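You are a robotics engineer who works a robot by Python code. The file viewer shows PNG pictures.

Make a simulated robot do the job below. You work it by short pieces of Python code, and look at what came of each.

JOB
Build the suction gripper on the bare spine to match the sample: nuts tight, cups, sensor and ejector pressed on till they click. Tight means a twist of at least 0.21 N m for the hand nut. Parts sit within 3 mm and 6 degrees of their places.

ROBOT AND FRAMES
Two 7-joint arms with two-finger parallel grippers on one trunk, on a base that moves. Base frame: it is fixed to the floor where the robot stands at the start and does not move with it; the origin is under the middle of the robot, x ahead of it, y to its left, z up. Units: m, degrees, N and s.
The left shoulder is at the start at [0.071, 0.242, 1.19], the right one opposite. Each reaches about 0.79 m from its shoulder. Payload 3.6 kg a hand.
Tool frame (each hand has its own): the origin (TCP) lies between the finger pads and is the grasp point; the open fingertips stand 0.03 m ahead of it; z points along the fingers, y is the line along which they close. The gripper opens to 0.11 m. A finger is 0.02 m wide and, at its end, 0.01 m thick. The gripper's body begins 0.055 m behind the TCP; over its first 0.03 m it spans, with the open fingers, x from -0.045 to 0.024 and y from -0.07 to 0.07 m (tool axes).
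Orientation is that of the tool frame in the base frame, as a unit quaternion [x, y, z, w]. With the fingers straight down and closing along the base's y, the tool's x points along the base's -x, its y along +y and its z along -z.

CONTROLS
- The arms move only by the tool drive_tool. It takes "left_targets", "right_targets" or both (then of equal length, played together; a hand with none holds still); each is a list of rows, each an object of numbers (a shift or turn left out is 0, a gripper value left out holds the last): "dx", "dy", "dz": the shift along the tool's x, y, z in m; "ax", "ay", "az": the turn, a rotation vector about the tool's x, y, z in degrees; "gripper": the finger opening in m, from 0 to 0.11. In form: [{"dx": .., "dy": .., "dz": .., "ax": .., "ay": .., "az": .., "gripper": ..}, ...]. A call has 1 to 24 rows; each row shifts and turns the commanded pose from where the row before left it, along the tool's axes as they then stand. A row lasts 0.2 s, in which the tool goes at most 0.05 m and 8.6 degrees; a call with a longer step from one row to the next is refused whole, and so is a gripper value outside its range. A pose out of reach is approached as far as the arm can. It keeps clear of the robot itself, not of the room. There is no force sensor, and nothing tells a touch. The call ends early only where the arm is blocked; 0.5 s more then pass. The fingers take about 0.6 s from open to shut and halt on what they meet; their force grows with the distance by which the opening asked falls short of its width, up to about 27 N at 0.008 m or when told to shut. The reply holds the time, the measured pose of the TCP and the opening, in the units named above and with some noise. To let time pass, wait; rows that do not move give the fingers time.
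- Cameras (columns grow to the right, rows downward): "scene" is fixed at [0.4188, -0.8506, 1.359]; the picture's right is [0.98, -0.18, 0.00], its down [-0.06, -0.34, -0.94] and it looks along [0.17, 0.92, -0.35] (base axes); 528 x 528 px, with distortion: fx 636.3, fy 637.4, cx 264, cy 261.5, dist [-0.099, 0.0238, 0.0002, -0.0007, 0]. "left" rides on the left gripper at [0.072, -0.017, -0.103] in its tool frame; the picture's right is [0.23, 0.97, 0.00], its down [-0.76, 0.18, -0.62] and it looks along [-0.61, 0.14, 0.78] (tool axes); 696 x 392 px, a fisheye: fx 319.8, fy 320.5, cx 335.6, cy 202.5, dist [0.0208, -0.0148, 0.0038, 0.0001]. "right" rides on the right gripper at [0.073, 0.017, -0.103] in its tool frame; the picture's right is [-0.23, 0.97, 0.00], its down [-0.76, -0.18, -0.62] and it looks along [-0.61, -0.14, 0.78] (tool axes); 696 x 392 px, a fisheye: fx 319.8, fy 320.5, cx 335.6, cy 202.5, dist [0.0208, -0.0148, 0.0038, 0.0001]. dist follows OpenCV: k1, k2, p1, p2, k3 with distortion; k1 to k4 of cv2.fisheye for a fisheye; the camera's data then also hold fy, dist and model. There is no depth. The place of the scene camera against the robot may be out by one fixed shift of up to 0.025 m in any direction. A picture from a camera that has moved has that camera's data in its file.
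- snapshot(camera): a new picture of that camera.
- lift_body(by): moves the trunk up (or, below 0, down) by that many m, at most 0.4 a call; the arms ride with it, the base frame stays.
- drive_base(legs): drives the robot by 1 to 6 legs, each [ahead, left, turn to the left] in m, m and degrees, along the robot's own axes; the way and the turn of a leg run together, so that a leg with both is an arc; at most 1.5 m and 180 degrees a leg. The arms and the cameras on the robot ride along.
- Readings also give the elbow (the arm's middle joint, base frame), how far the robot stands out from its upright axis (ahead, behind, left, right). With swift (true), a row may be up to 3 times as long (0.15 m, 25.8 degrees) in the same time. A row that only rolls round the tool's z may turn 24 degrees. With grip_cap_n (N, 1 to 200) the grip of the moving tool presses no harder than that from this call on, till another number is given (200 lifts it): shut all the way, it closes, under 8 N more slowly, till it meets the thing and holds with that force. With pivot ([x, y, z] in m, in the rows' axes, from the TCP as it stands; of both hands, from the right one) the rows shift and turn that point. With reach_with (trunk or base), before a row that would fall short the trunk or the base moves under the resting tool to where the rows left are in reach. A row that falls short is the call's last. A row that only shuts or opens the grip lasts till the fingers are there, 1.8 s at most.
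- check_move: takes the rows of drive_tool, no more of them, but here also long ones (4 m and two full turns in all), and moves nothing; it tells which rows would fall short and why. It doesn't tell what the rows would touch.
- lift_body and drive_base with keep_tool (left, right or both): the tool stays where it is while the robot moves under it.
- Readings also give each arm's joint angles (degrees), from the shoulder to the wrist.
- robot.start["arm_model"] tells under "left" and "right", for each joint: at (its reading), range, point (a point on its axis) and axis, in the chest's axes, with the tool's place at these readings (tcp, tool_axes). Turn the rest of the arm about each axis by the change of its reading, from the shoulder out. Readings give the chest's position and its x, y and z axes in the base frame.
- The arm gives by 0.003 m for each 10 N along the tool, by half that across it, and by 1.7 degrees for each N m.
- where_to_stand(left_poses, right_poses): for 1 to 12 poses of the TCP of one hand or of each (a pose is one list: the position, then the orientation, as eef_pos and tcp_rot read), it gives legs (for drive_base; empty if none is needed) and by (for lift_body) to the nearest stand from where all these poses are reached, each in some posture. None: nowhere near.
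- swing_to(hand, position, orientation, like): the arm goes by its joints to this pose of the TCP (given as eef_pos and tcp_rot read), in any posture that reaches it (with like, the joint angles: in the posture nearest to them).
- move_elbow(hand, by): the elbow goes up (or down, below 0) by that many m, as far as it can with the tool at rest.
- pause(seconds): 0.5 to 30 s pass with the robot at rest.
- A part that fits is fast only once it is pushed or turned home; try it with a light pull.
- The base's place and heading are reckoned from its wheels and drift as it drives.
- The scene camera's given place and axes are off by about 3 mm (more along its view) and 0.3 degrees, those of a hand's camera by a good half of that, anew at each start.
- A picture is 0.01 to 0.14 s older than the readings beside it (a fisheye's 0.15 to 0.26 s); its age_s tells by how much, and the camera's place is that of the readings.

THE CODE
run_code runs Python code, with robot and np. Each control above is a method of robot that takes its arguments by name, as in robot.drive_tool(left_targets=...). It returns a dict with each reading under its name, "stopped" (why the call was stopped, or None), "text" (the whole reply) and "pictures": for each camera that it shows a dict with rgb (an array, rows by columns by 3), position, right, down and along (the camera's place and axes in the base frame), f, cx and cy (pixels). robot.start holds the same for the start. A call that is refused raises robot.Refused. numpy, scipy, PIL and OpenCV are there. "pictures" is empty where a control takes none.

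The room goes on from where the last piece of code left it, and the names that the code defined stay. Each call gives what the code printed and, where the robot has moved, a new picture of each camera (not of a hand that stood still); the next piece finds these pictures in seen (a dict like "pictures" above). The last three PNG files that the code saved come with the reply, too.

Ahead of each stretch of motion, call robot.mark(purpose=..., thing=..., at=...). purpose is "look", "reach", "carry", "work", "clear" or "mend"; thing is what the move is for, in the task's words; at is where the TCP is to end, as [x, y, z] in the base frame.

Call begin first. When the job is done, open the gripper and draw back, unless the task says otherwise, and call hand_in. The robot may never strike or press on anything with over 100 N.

Request:
begin()

```text
The code runs in /workdir/runs/start0.
time: 0.0
left_eef_pos: [0.2935, 0.3891, 1.188]
left_tcp_rot: [0.0, 1.0, 0.002, 0.002]
left_finger_gap: 0.1097
left_joint angles: [31.9, 129.1, -5.7, 125.8, 163.9, -103.7, 56.3]
left_elbow: [0.0215, 0.4846, 1.3816]
right_eef_pos: [0.3464, 0.0402, 1.1892]
right_tcp_rot: [0.001, 1.0, 0.0, -0.001]
right_finger_gap: 0.1101
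right_joint angles: [130.4, 6.5, -87.5, 98.3, -93.5, 111.1, -123.3]
right_elbow: [0.3363, -0.2484, 1.3602]
trunk travel left (down, up): [-0.306, 0.457]
robot x, y, heading: [-0.0001, -0.0014, -0.1]
stands out: [0.416, 0.27, 0.563, 0.309]
chest position: [0.0513, 0.0004, 1.1931]
chest axes: [[0.9898, 0.0, -0.1422], [0.0, 1.0, -0.0002], [0.1422, 0.0002, 0.9898]]
at 0 s; pictures: scene, right, left
```

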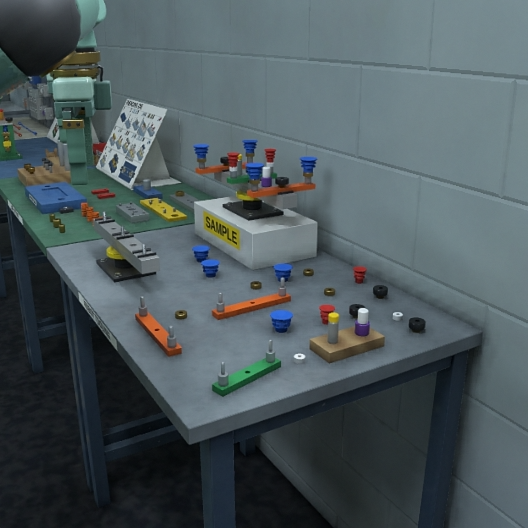

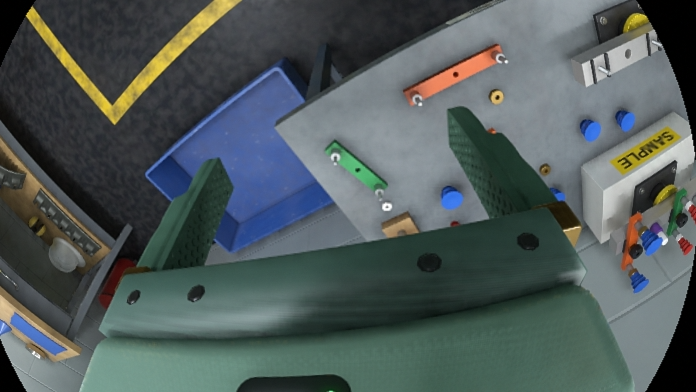

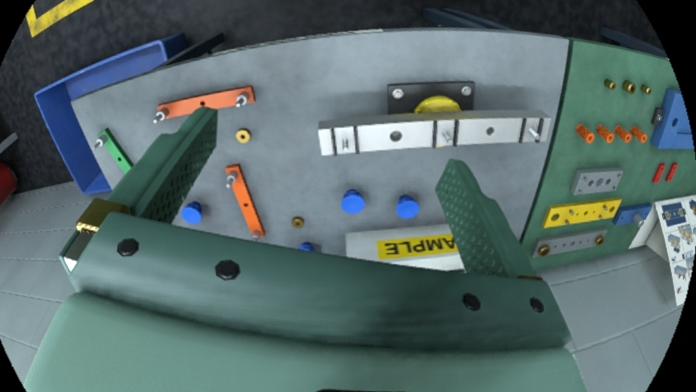

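```python
import numpy as np, cv2, os
from PIL import Image
print(os.getcwd())
print({k:(v if k not in('pictures',) else None) for k,v in robot.start.items()})
for k,v in robot.start['pictures'].items():
    print(k,{a:(b if a!='rgb' else b.shape) for a,b in v.items()})
P=robot.start['pictures']
def crop(img,x0,y0,x1,y1,s,name):
    im=Image.fromarray(img).crop((x0,y0,x1,y1)).resize((int((x1-x0)*s),int((y1-y0)*s)),Image.BICUBIC); im.save(name)
crop(P['scene']['rgb'],180,125,335,280,6.5,'a.png')
crop(P['scene']['rgb'],80,200,440,410,3.5,'b.png')
crop(P['left']['rgb'],300,60,600,260,4,'c.png')
```

```text
/workdir/runs/start0
{'stopped': None, 'text': 'time: 0.0\nleft_eef_pos: [0.2935, 0.3891, 1.188]\nleft_tcp_rot: [0.0, 1.0, 0.002, 0.002]\nleft_finger_gap: 0.1097\nleft_joint angles: [31.9, 129.1, -5.7, 125.8, 163.9, -103.7, 56.3]\nleft_elbow: [0.0215, 0.4846, 1.3816]\nright_eef_pos: [0.3464, 0.0402, 1.1892]\nright_tcp_rot: [0.001, 1.0, 0.0, -0.001]\nright_finger_gap: 0.1101\nright_joint angles: [130.4, 6.5, -87.5, 98.3, -93.5, 111.1, -123.3]\nright_elbow: [0.3363, -0.2484, 1.3602]\ntrunk travel left (down, up): [-0.306, 0.457]\nrobot x, y, heading: [-0.0001, -0.0014, -0.1]\nstands out: [0.416, 0.27, 0.563, 0.309]\nchest position: [0.0513, 0.0004, 1.1931]\nchest axes: [[0.9898, 0.0, -0.1422], [0.0, 1.0, -0.0002], [0.1422, 0.0002, 0.9898]]', 'time': 0.0, 'left_eef_pos': [0.2935, 0.3891, 1.188], 'left_tcp_rot': [0.0, 1.0, 0.002, 0.002], 'left_finger_gap': 0.1097, 'left_joint angles': [31.9, 129.1, -5.7, 125.8, 163.9, -103.7, 56.3], 'left_elbow': [0.0215, 0.4846, 1.3816], 'right_eef_pos': [0.3464, 0.0402, 1.1892], 'right_tcp_rot': [0.001, 1.0, 0.0, -0.001], 'right_finger_gap': 0.1101, 'right_joint angles': [130.4, 6.5, -87.5, 98.3, -93.5, 111.1, -123.3], 'right_elbow': [0.3363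, -0.2484, 1.3602], 'trunk travel left (down, up)': [-0.306, 0.457], 'robot x, y, heading': [-0.0001, -0.0014, -0.1], 'stands out': [0.416, 0.27, 0.563, 0.309], 'chest position': [0.0513, 0.0004, 1.1931], 'chest axes': [[0.9898, 0.0, -0.1422], [0.0, 1.0, -0.0002], [0.1422, 0.0002, 0.9898]], 'pictures': None, 'arm_model': {'left': {'at': [31.88, 129.1, -5.7, 125.77, 163.86, -103.73, 56.27], 'range': [[-66.0, 170.0], [-23.0, 147.0], [-147.0, 147.0], [2.0, 144.0], [-164.0, 164.0], [-164.0, 164.0], [-172.0, 172.0]], 'point': [[0.0195, 0.1734, 0.0002], [0.0195, 0.2415, 0.0003], [-0.0117, 0.3141, 0.0504], [-0.0587, 0.4854, 0.1808], [0.0327, 0.4677, 0.2069], [0.2116, 0.3888, 0.2187], [0.2196, 0.3889, 0.1643]], 'axis': [[0.0, -1.0, -0.0002], [0.849, -0.0001, 0.5284], [0.3333, -0.7759, -0.5356], [0.3237, 0.6277, -0.708], [-0.9133, 0.4028, -0.0605], [-0.7856, -0.481, 0.3893], [-0.1454, -0.0018, 0.9894]], 'slides': [False, False, False, False, False, False, False], 'tcp': [0.2392, 0.3892, 0.0307], 'tool_axes': [[-0.9894, 0.001, -0.1454], [0.0007, 1.0, 0.0019], [0.1454, 0.0018, -0.9894]]}, 'right': {'at': [130.37, 6.5, -87.51, 98.29, -93.48, 111.08, -123.27], 'range': [[-66.0, 170.0], [-23.0, 147.0], [-147.0, 147.0], [2.0, 144.0], [-164.0, 164.0], [-164.0, 164.0], [-172.0, 172.0]], 'point': [[0.0195, -0.1739, 0.0002], [0.0195, -0.2419, 0.0002], [0.0903, -0.2525, 0.0604], [0.2573, -0.2483, 0.2041], [0.2746, -0.1554, 0.2243], [0.2645, 0.0402, 0.2268], [0.2723, 0.0402, 0.1724]], 'axis': [[0.0, -1.0, -0.0002], [0.648, 0.0002, -0.7616], [0.7568, -0.1133, 0.6438], [-0.6511, -0.0434, 0.7577], [-0.0518, 0.9986, 0.0127], [-0.6461, 0.475, -0.5975], [0.1415, 0.0004, -0.9899]], 'slides': [False, False, False, False, False, False, False], 'tcp': [0.2914, 0.0402, 0.0387], 'tool_axes': [[-0.9899,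 -0.0003, -0.1415], [-0.0004, 1.0, 0.0003], [0.1415, 0.0004, -0.9899]]}}}
scene {'position': array([ 0.4188, -0.8506,  1.359 ]), 'right': array([ 0.9831, -0.1832,  0.    ]), 'down': array([-0.0635, -0.3408, -0.938 ]), 'along': array([ 0.1718,  0.9221, -0.3466]), 'f': 636.3, 'cx': 264.0, 'cy': 261.5, 'fy': 637.4, 'dist': array([-0.099 ,  0.0238,  0.0002, -0.0007,  0.    ]), 'model': 'radial', 'age_s': 0.057, 'rgb': (528, 528, 3)}
right {'position': array([0.2735, 0.0582, 1.2924]), 'right': array([ 0.2265,  0.974 , -0.0013]), 'down': array([ 0.7618, -0.1763,  0.6234]), 'along': array([ 0.6069, -0.1421, -0.7819]), 'f': 319.8, 'cx': 335.6, 'cy': 202.5, 'fy': 320.5, 'dist': array([ 0.0208, -0.0148,  0.0038,  0.0001]), 'model': 'fisheye', 'age_s': 0.197, 'rgb': (392, 696, 3)}
left {'position': array([0.2199, 0.3724, 1.2923]), 'right': array([-2.256e-01,  9.742e-01,  8.000e-04]), 'down': array([0.7602, 0.1756, 0.6255]), 'along': array([ 0.6092,  0.1418, -0.7803]), 'f': 319.8, 'cx': 335.6, 'cy': 202.5, 'fy': 320.5, 'dist': array([ 0.0208, -0.0148,  0.0038,  0.0001]), 'model': 'fisheye', 'age_s': 0.23, 'rgb': (392, 696, 3)}
at 0 s; pictures: a.png, b.png, c.png
```

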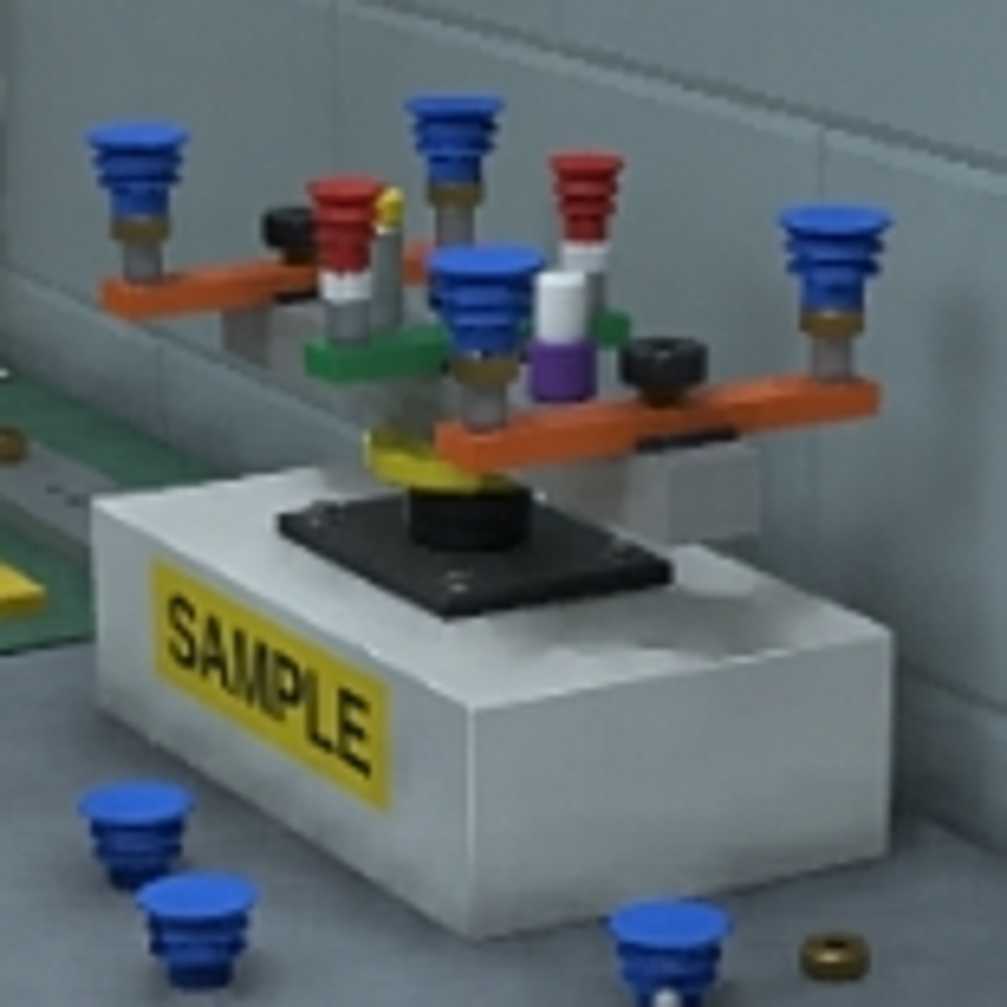

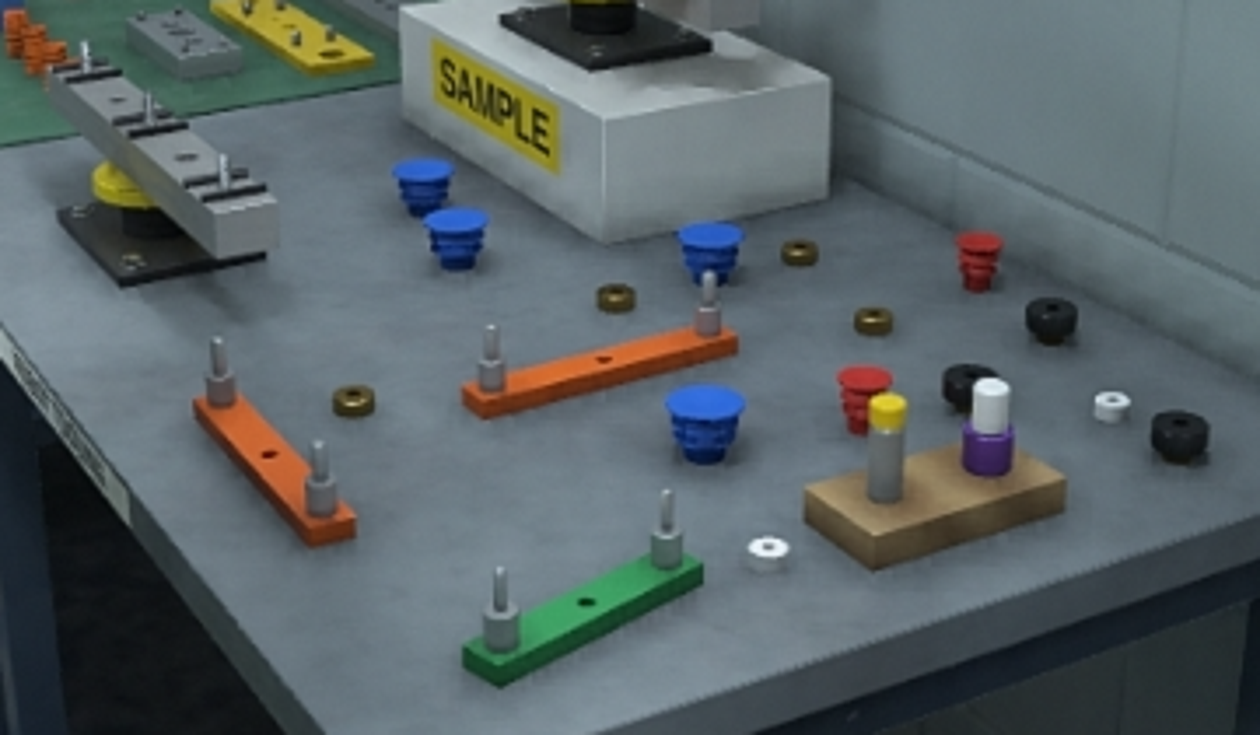

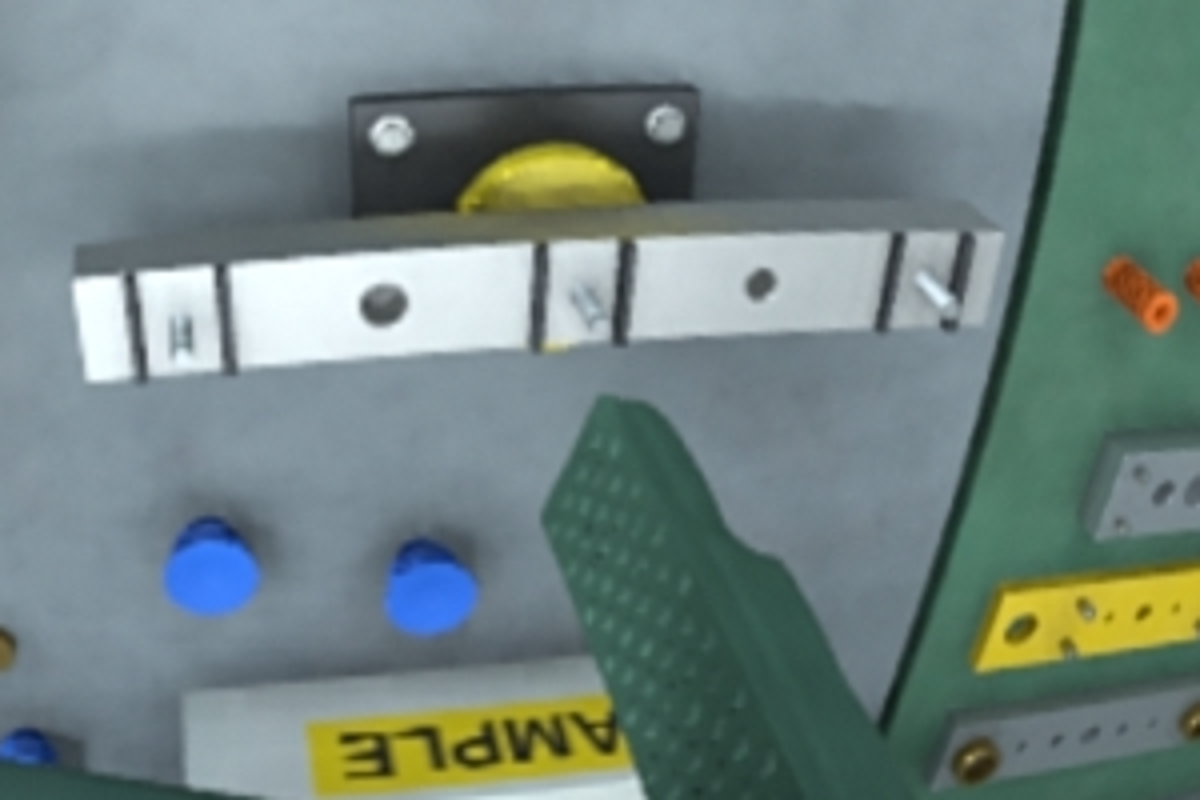

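```python
lib = r'''
import numpy as np, cv2
from PIL import Image, ImageDraw
from scipy.spatial.transform import Rotation as Rot
from scipy.optimize import least_squares
def camR(c):
    M=np.array([c['right'],c['down'],c['along']],float).T
    u,s,vt=np.linalg.svd(M); return u@vt
def K(c): return np.array([[c['f'],0,c['cx']],[0,c['fy'],c['cy']],[0,0,1.]])
def proj(c,X):
    X=np.atleast_2d(np.array(X,float)); p=(X-c['position'])@camR(c)
    if c['model']=='fisheye':
        r=np.hypot(p[:,0],p[:,1])+1e-12; th=np.arctan2(r,p[:,2]); k=c['dist']
        td=th*(1+k[0]*th**2+k[1]*th**4+k[2]*th**6+k[3]*th**8)
        return np.c_[c['f']*td*p[:,0]/r+c['cx'],c['fy']*td*p[:,1]/r+c['cy']]
    x=p[:,0]/p[:,2]; y=p[:,1]/p[:,2]; k1,k2,p1,p2,k3=c['dist']; r2=x*x+y*y
    f=1+k1*r2+k2*r2*r2+k3*r2**3
    return np.c_[c['f']*(x*f+2*p1*x*y+p2*(r2+2*x*x))+c['cx'],c['fy']*(y*f+p1*(r2+2*y*y)+2*p2*x*y)+c['cy']]
def rays(c,uv):
    uv=np.atleast_2d(np.array(uv,float))
    if c['model']=='fisheye':
        x=(uv[:,0]-c['cx'])/c['f']; y=(uv[:,1]-c['cy'])/c['fy']; td=np.hypot(x,y)+1e-12; th=td.copy(); k=c['dist']
        for i in range(12): th=td/(1+k[0]*th**2+k[1]*th**4+k[2]*th**6+k[3]*th**8)
        d=np.c_[np.sin(th)*x/td,np.sin(th)*y/td,np.cos(th)]
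    else:
        n=cv2.undistortPoints(uv.reshape(-1,1,2),K(c),np.array(c['dist'])).reshape(-1,2)
        d=np.c_[n,np.ones(len(n))]; d/=np.linalg.norm(d,axis=1)[:,None]
    return d@camR(c).T
def onz(c,uv,z):
    d=rays(c,uv); t=(z-c['position'][2])/d[:,2]; r=c['position']+d*t[:,None]
    return r[0] if np.ndim(uv)==1 else r
def tri(obs):
    A=np.zeros((3,3)); b=np.zeros(3)
    for c,uv in obs:
        d=rays(c,uv)[0]; M=np.eye(3)-np.outer(d,d); A+=M; b+=M@c['position']
    X=np.linalg.solve(A,b)
    X=least_squares(lambda X:np.concatenate([proj(c,X)[0]-uv for c,uv in obs]),X).x
    return X,[np.round(proj(c,X)[0]-uv,1).tolist() for c,uv in obs]
def zoom(img,x0,y0,x1,y1,s,name=None,pts=None,grid=10,gam=1.0,lines=None):
    if isinstance(img,dict): img=img['rgb']
    img=np.asarray(img,np.float32)
    if gam!=1: img=255*(np.clip(img,0,255)/255)**gam
    W=int((x1-x0)*s);H=int((y1-y0)*s)
    M=np.array([[1/s,0,x0],[0,1/s,y0]])
    o=cv2.warpAffine(img,M,(W,H),flags=cv2.INTER_CUBIC|cv2.WARP_INVERSE_MAP)
    im=Image.fromarray(np.clip(o,0,255).astype(np.uint8)); d=ImageDraw.Draw(im)
    if grid:
        for x in range(int(np.ceil(x0/grid)*grid),int(x1),grid):
            d.line([((x-x0)*s,0),((x-x0)*s,6)],fill=(255,255,0)); d.text(((x-x0)*s+2,6),str(x),fill=(255,255,0))
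        for y in range(int(np.ceil(y0/grid)*grid),int(y1),grid):
            d.line([(0,(y-y0)*s),(6,(y-y0)*s)],fill=(255,255,0)); d.text((8,(y-y0)*s-5),str(y),fill=(255,255,0))
    if pts is not None:
        for p in pts:
            x=(p[0]-x0)*s;y=(p[1]-y0)*s; d.line([(x-4,y),(x+4,y)],fill=(255,0,255)); d.line([(x,y-4),(x,y+4)],fill=(255,0,255))
    if lines is not None:
        for L in lines:
            d.line([((p[0]-x0)*s,(p[1]-y0)*s) for p in L],fill=(255,0,255))
    if name: im.save(name)
    return im
def topview(c,z,xr,yr,res,name=None,grid=0.02,gam=1.0):
    # rows: +x at top; cols: +y at left
    xs=np.arange(xr[1],xr[0],-res); ys=np.arange(yr[1],yr[0],-res)
    XX,YY=np.meshgrid(xs,ys,indexing='ij')
    uv=proj(c,np.c_[XX.ravel(),YY.ravel(),np.full(XX.size,z)]).astype(np.float32)
    img=np.asarray(c['rgb'],np.float32)
    if gam!=1: img=255*(np.clip(img,0,255)/255)**gam
    o=cv2.remap(img,uv[:,0].reshape(XX.shape),uv[:,1].reshape(XX.shape),cv2.INTER_CUBIC)
    im=Image.fromarray(np.clip(o,0,255).astype(np.uint8)); d=ImageDraw.Draw(im)
    if grid:
        for x in np.arange(np.ceil(xr[0]/grid)*grid,xr[1],grid):
            r=(xr[1]-x)/res; d.line([(0,r),(8,r)],fill=(255,255,0)); d.text((10,r-5),'%.3f'%x,fill=(255,255,0))
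        for y in np.arange(np.ceil(yr[0]/grid)*grid,yr[1],grid):
            r=(yr[1]-y)/res; d.line([(r,0),(r,8)],fill=(255,255,0)); d.text((r-12,10),'%.3f'%y,fill=(255,255,0))
    if name: im.save(name)
    return im
'''
open('lib.py','w').write(lib); exec(lib)
def stack(cam,n=8):
    cs=[]
    for i in range(n):
        r=robot.snapshot(camera=cam); cs.append(r['pictures'][cam])
    c=dict(cs[-1]); c['rgb']=np.mean([x['rgb'].astype(np.float32) for x in cs],0)
    for k in('position','right','down','along'): c[k]=np.mean([x[k] for x in cs],0)
    c['r']=r; c['sd']=np.std([x['position'] for x in cs],0)
    return c
S0=stack('scene',12); L0=stack('left'); R0=stack('right')
print(S0['r']['text']); print(L0['sd'],R0['sd'])
zoom(S0,180,125,335,230,8,'a.png',gam=0.8)
zoom(R0,560,130,696,310,6,'b.png',gam=0.8)
zoom(R0,300,0,680,250,3.5,'c.png',grid=20)
```

```text
taken
[0.00000000e+00 5.55111512e-17 0.00000000e+00] [0.00000000e+00 1.38777878e-17 0.00000000e+00]
at 0 s; pictures: a.png, b.png, c.png
```

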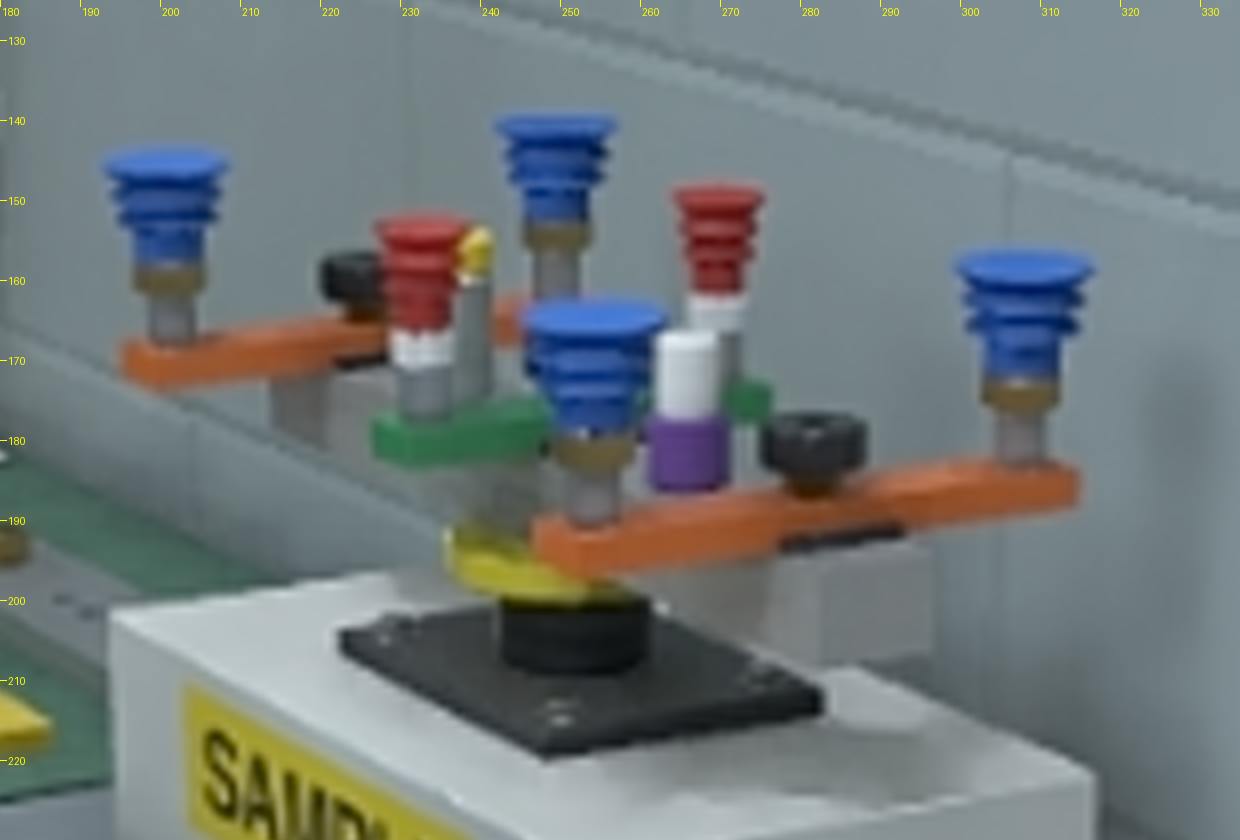

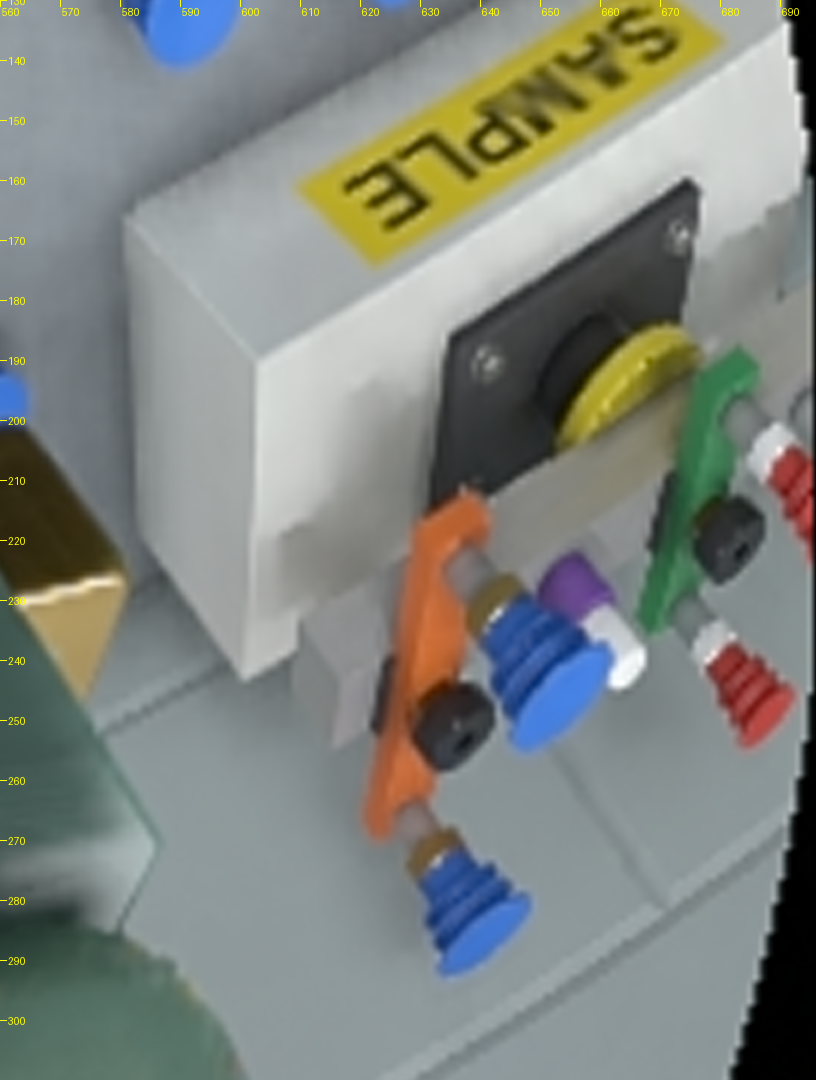

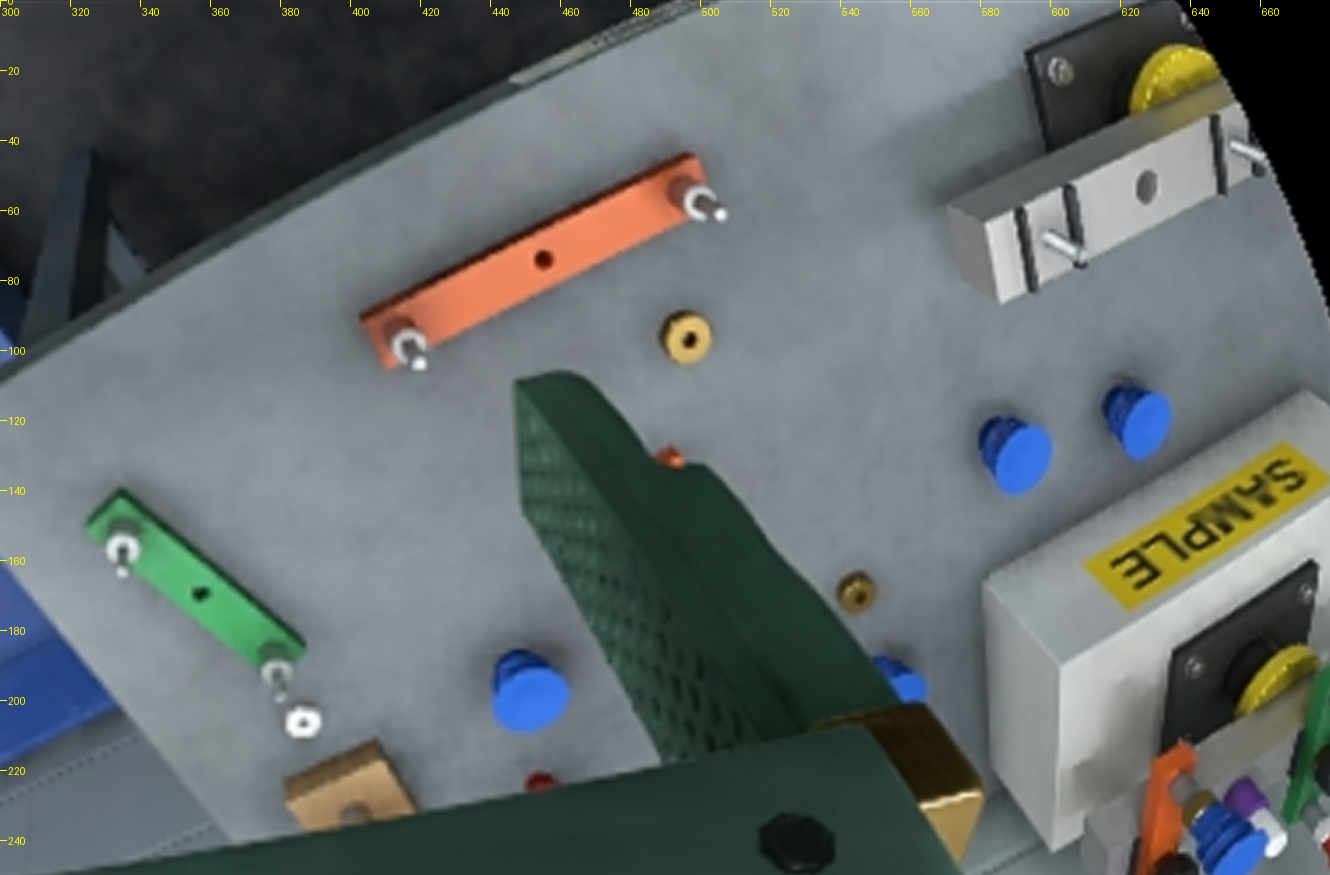

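```python
zoom(S0,85,205,175,290,12,'a.png',gam=0.8,grid=5)
zoom(L0,310,75,560,225,6,'b.png')
zoom(L0,85,75,325,255,5.5,'c.png')
```

```text
at 0 s; pictures: a.png, b.png, c.png
```

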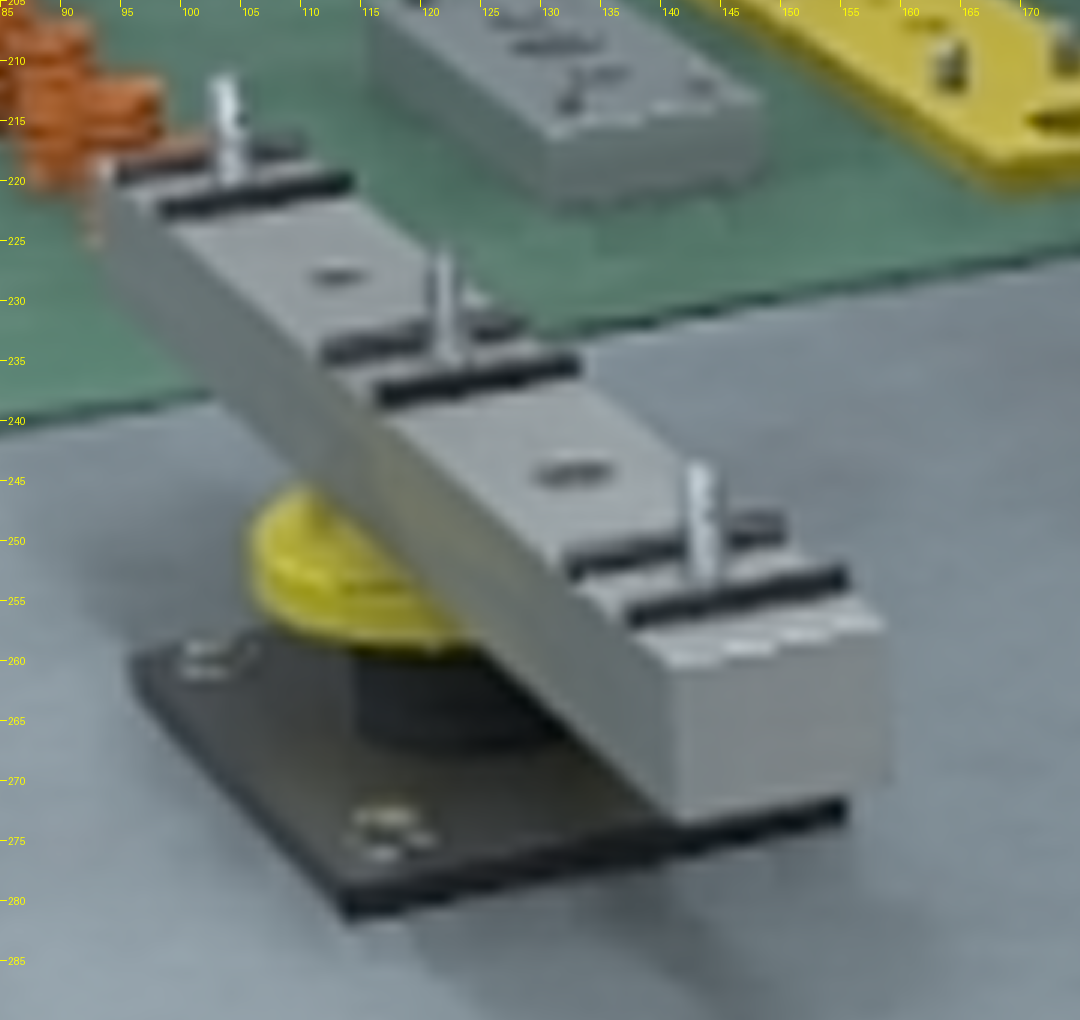

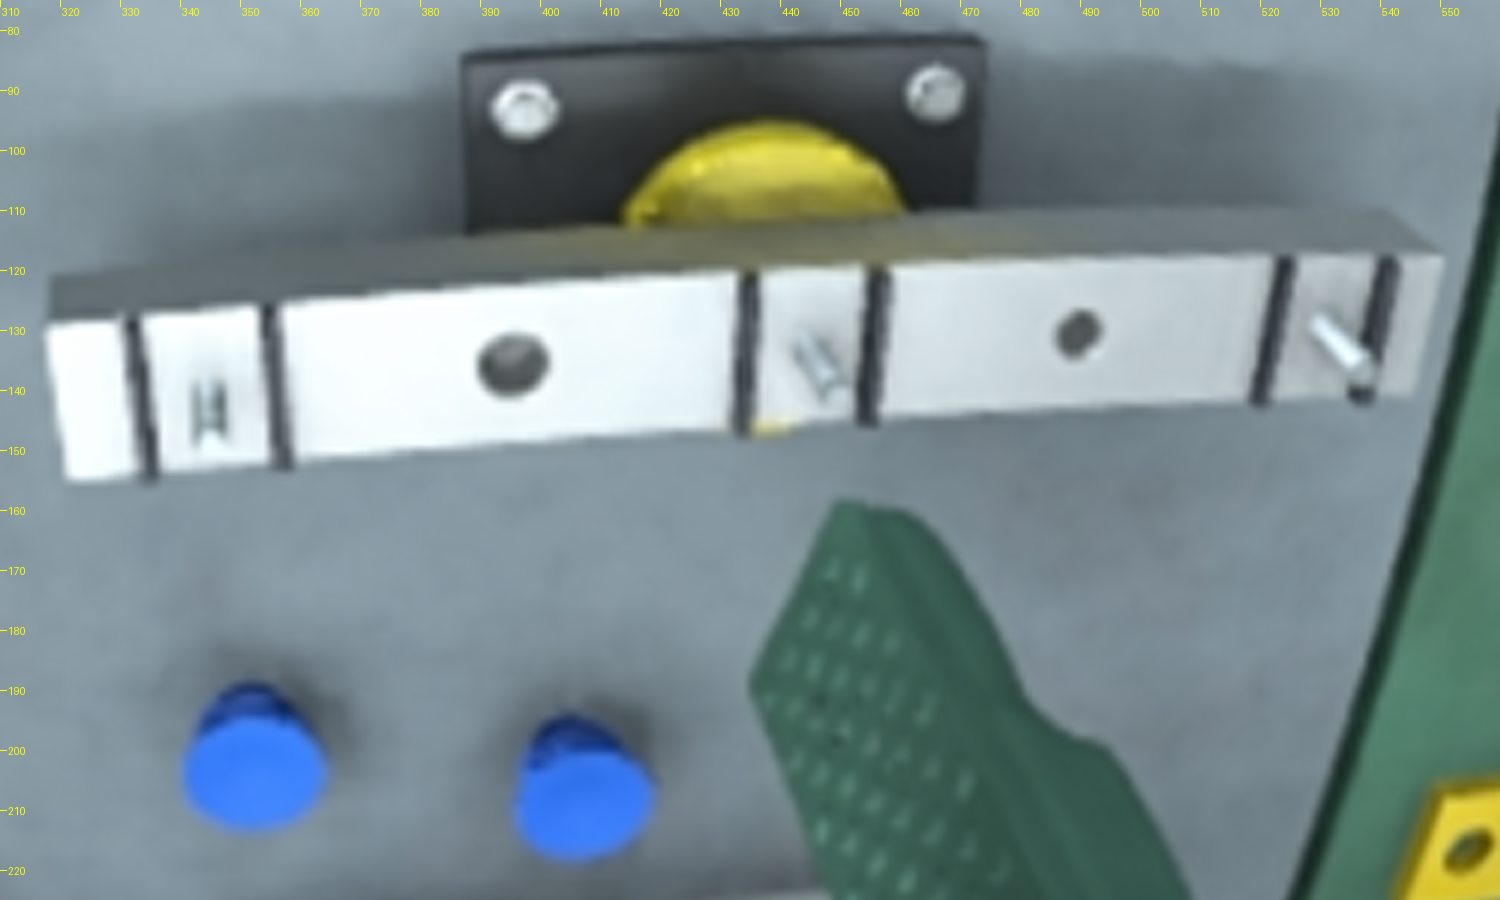

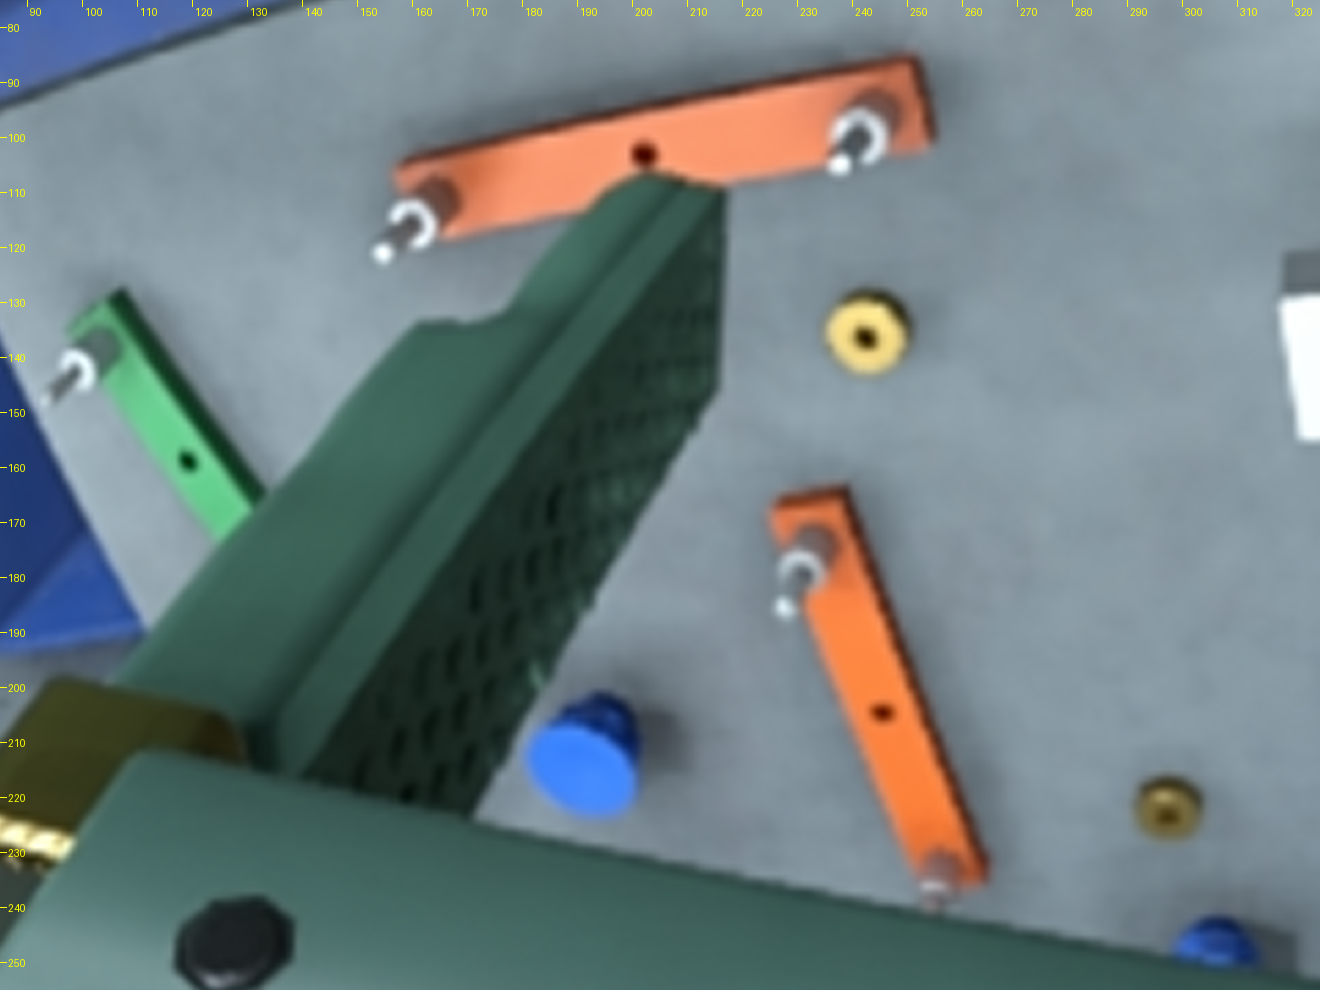

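```python
zoom(S0,125,235,305,400,7,'a.png',gam=0.8,grid=10)
zoom(S0,265,255,435,370,8,'b.png',gam=0.8,grid=10)
zoom(R0,560,0,680,145,8,'c.png')
```

```text
at 0 s; pictures: a.png, b.png, c.png
```

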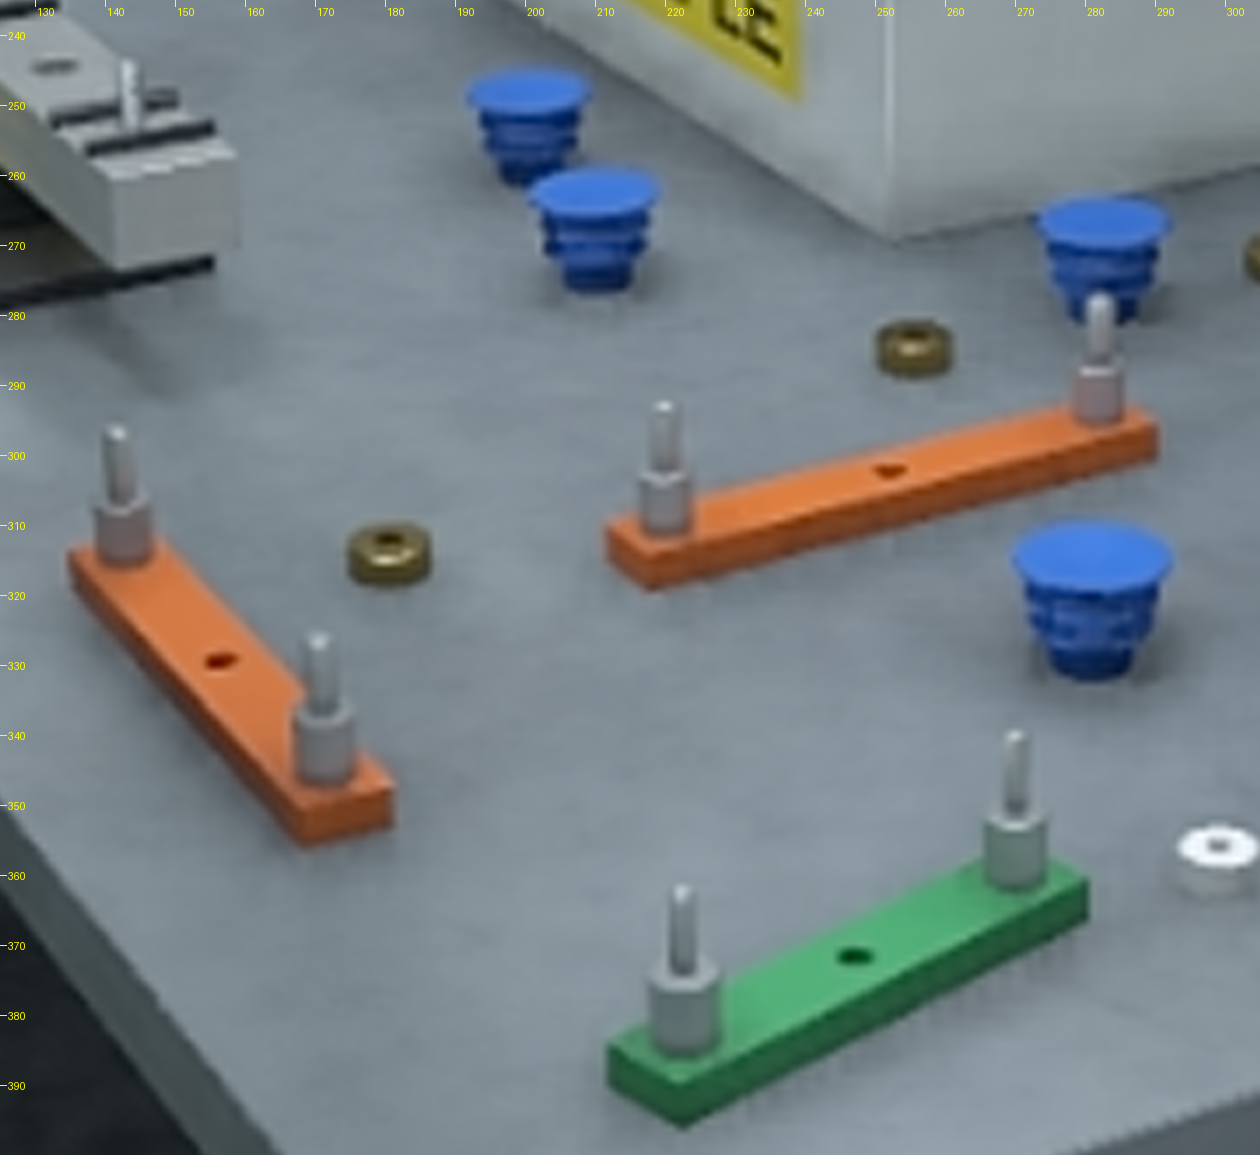

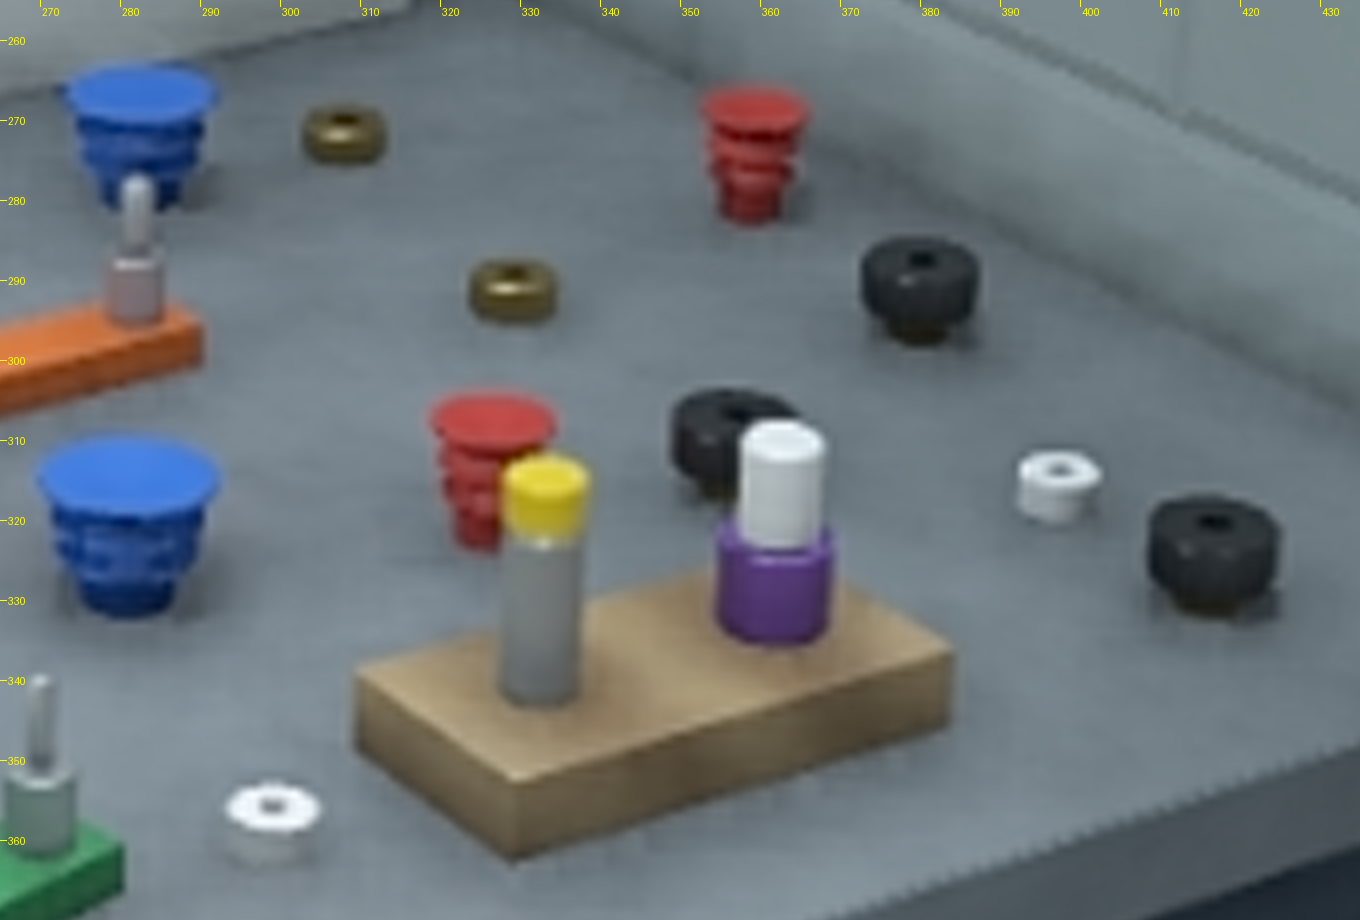

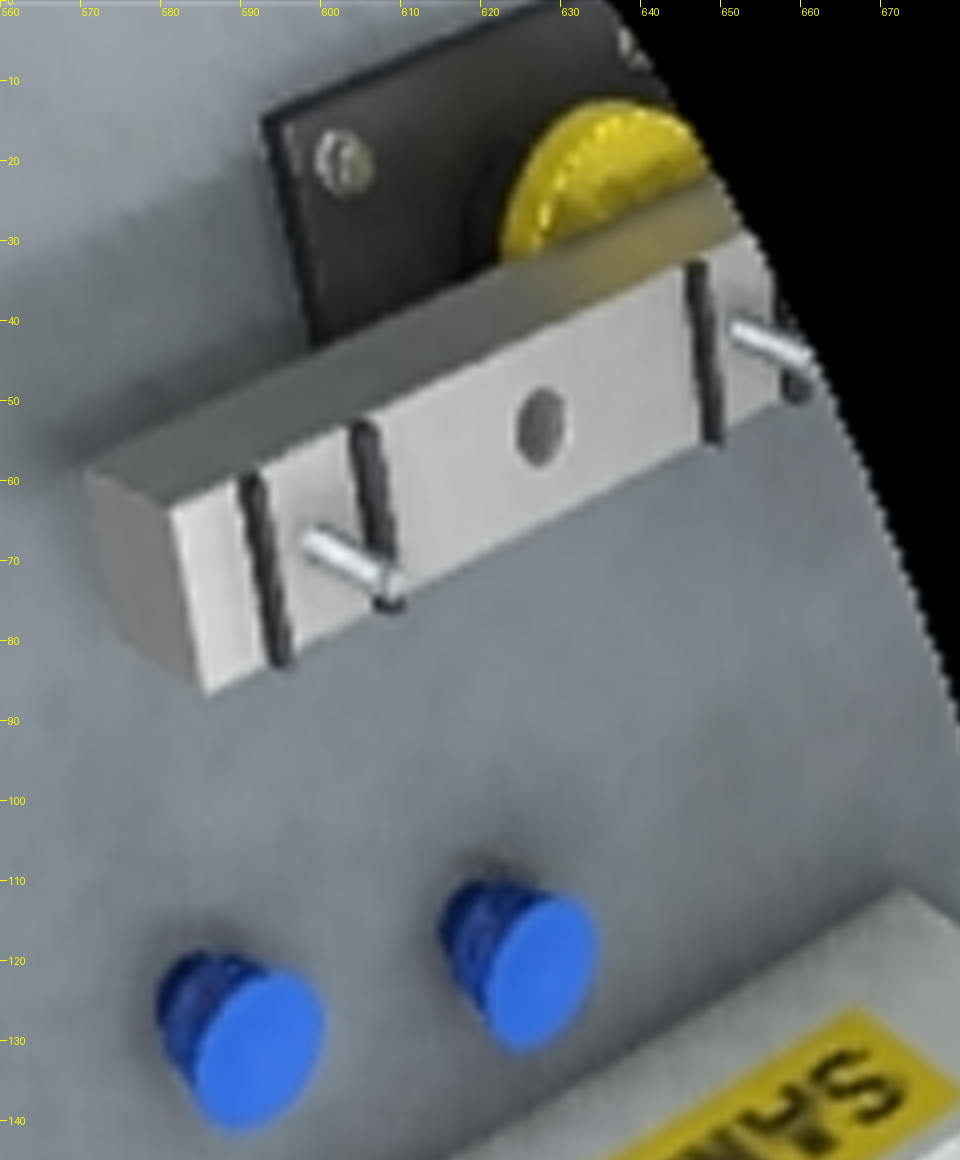

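```python
pts0={
'oA':dict(L=(202.1,103.2),R=(455.2,74.1),S=(156.6,329.4)),
'oA+':dict(L=(237.7,104.6),R=(505.7,60.9),S=(141.6,296.3)),
'oA-':dict(L=(154.6,120.8),R=(419.7,103.7),S=(170.4,325.9)),
'br1':dict(L=(242.5,136.3),R=(496.9,97.1),S=(180.6,312.1)),
'g':dict(L=(119.2,158.8),R=(357.2,169.7),S=(247.1,371.7)),
'bA':dict(L=(190.8,215.0),R=(452,199.4),S=(281.1,314.4)),
'bB':dict(L=(352.5,203.8),R=(592.4,131.4),S=(210,262.1)),
'bC':dict(L=(407.5,209.2),R=(627.8,121.5),S=(200.6,247.9)),
'br2':dict(L=(297.2,223.2),R=(545.4,170),S=(255.6,282.7)),
'hE':dict(L=(395.5,135.7),R=(627.6,53.4),S=(132.75,244.4)),
'hS':dict(L=(489.8,130.5),S=(113.2,228.1)),
'c1':dict(L=(317.7,129.2),R=(581.5,63.9),S=(141,260.6)),
'c2':dict(L=(321,155.5),R=(585.9,87),S=(158.8,257.2)),
'w1':dict(R=(386.6,206.3),S=(299.1,355.8)),
'oB':dict(L=(245.4,204.5),S=(252,302.1)),
'oB-':dict(L=(227.7,185.4),S=(220,292.7)),
'g-':dict(R=(334.9,163.1),S=(222.4,361.9)),
'g+':dict(R=(379.8,198.6),S=(270.1,339.9)),
's1':dict(L=(345.2,147.3),R=(609.3,73.2),S=(143.3,243.7)),
's2':dict(L=(448.7,139.3),S=(121.9,226.2)),
's3':dict(L=(537.3,136.2),S=(103.7,211.6)),
}
def pert(c,p):
    c=dict(c); M=Rot.from_rotvec(p[3:6]).as_matrix()@camR(c)
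    c['position']=c['position']+p[:3]; c['right'],c['down'],c['along']=M.T; return c
cams=dict(L=L0,R=R0,S=S0); names=list(pts0)
X0=np.array([tri([(cams[k],np.array(v)) for k,v in pts0[n].items()])[0] for n in names])
def res(p):
    cc={k:pert(cams[k],p[6*i:6*i+6]) for i,k in enumerate('LRS')}
    X=p[18:].reshape(-1,3); r=[]
    for n,x in zip(names,X):
        for k,v in pts0[n].items(): r+=list((proj(cc[k],x)[0]-v)/0.3)
    for i in range(2): r+=list(p[6*i:6*i+3]/0.0015)+list(p[6*i+3:6*i+6]/np.radians(.2))
    r+=list(p[12:15]/0.015)+list(p[15:18]/np.radians(.3))
    return np.array(r)
sol=least_squares(res,np.r_[np.zeros(18),X0.ravel()])
p=sol.x; print(np.sqrt(np.mean(sol.fun**2)))
for i in range(3): print(np.round(p[6*i:6*i+3]*1000,1),np.round(np.degrees(p[6*i+3:6*i+6]),2))
W0=dict(zip(names,p[18:].reshape(-1,3)))
for n in names: print(n,np.round(W0[n],4))
L0c,R0c,S0c=[pert(cams[k],p[6*i:6*i+6]) for i,k in enumerate('LRS')]
pS=p[12:18].copy()
```

```text
0.5259581373516605
[ 1.   0.3 -0.2] [-0.06  0.09  0.17]
[-1.1 -0.4  0.4] [ 0.07 -0.1   0.  ]
[  9.7   6.  -11.9] [-0.04  0.03 -0.21]
oA [0.4304 0.2054 0.8342]
oA+ [0.4067 0.2733 0.8717]
oA- [0.4537 0.1376 0.8719]
br1 [0.4787 0.2767 0.8322]
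g [0.5673 0.027  0.8347]
bA [0.656  0.1863 0.8535]
bB [0.5582 0.4824 0.8536]
bC [0.5468 0.5832 0.8538]
br2 [0.6456 0.3955 0.8323]
hE [0.3921 0.4971 0.901 ]
hS [0.3456 0.6298 0.9009]
c1 [0.4085 0.3921 0.9005]
c2 [0.446  0.4047 0.9018]
w1 [0.6612 0.0657 0.8325]
oB [0.6202 0.2917 0.8348]
oB- [0.5541 0.2653 0.8712]
g- [ 0.5245 -0.0017  0.8722]
g+ [0.6094 0.056  0.8718]
s1 [0.4153 0.4314 0.9239]
s2 [0.3682 0.5621 0.9242]
s3 [0.3218 0.695  0.9242]
at 0 s; pictures: none, as the robot has not moved
```

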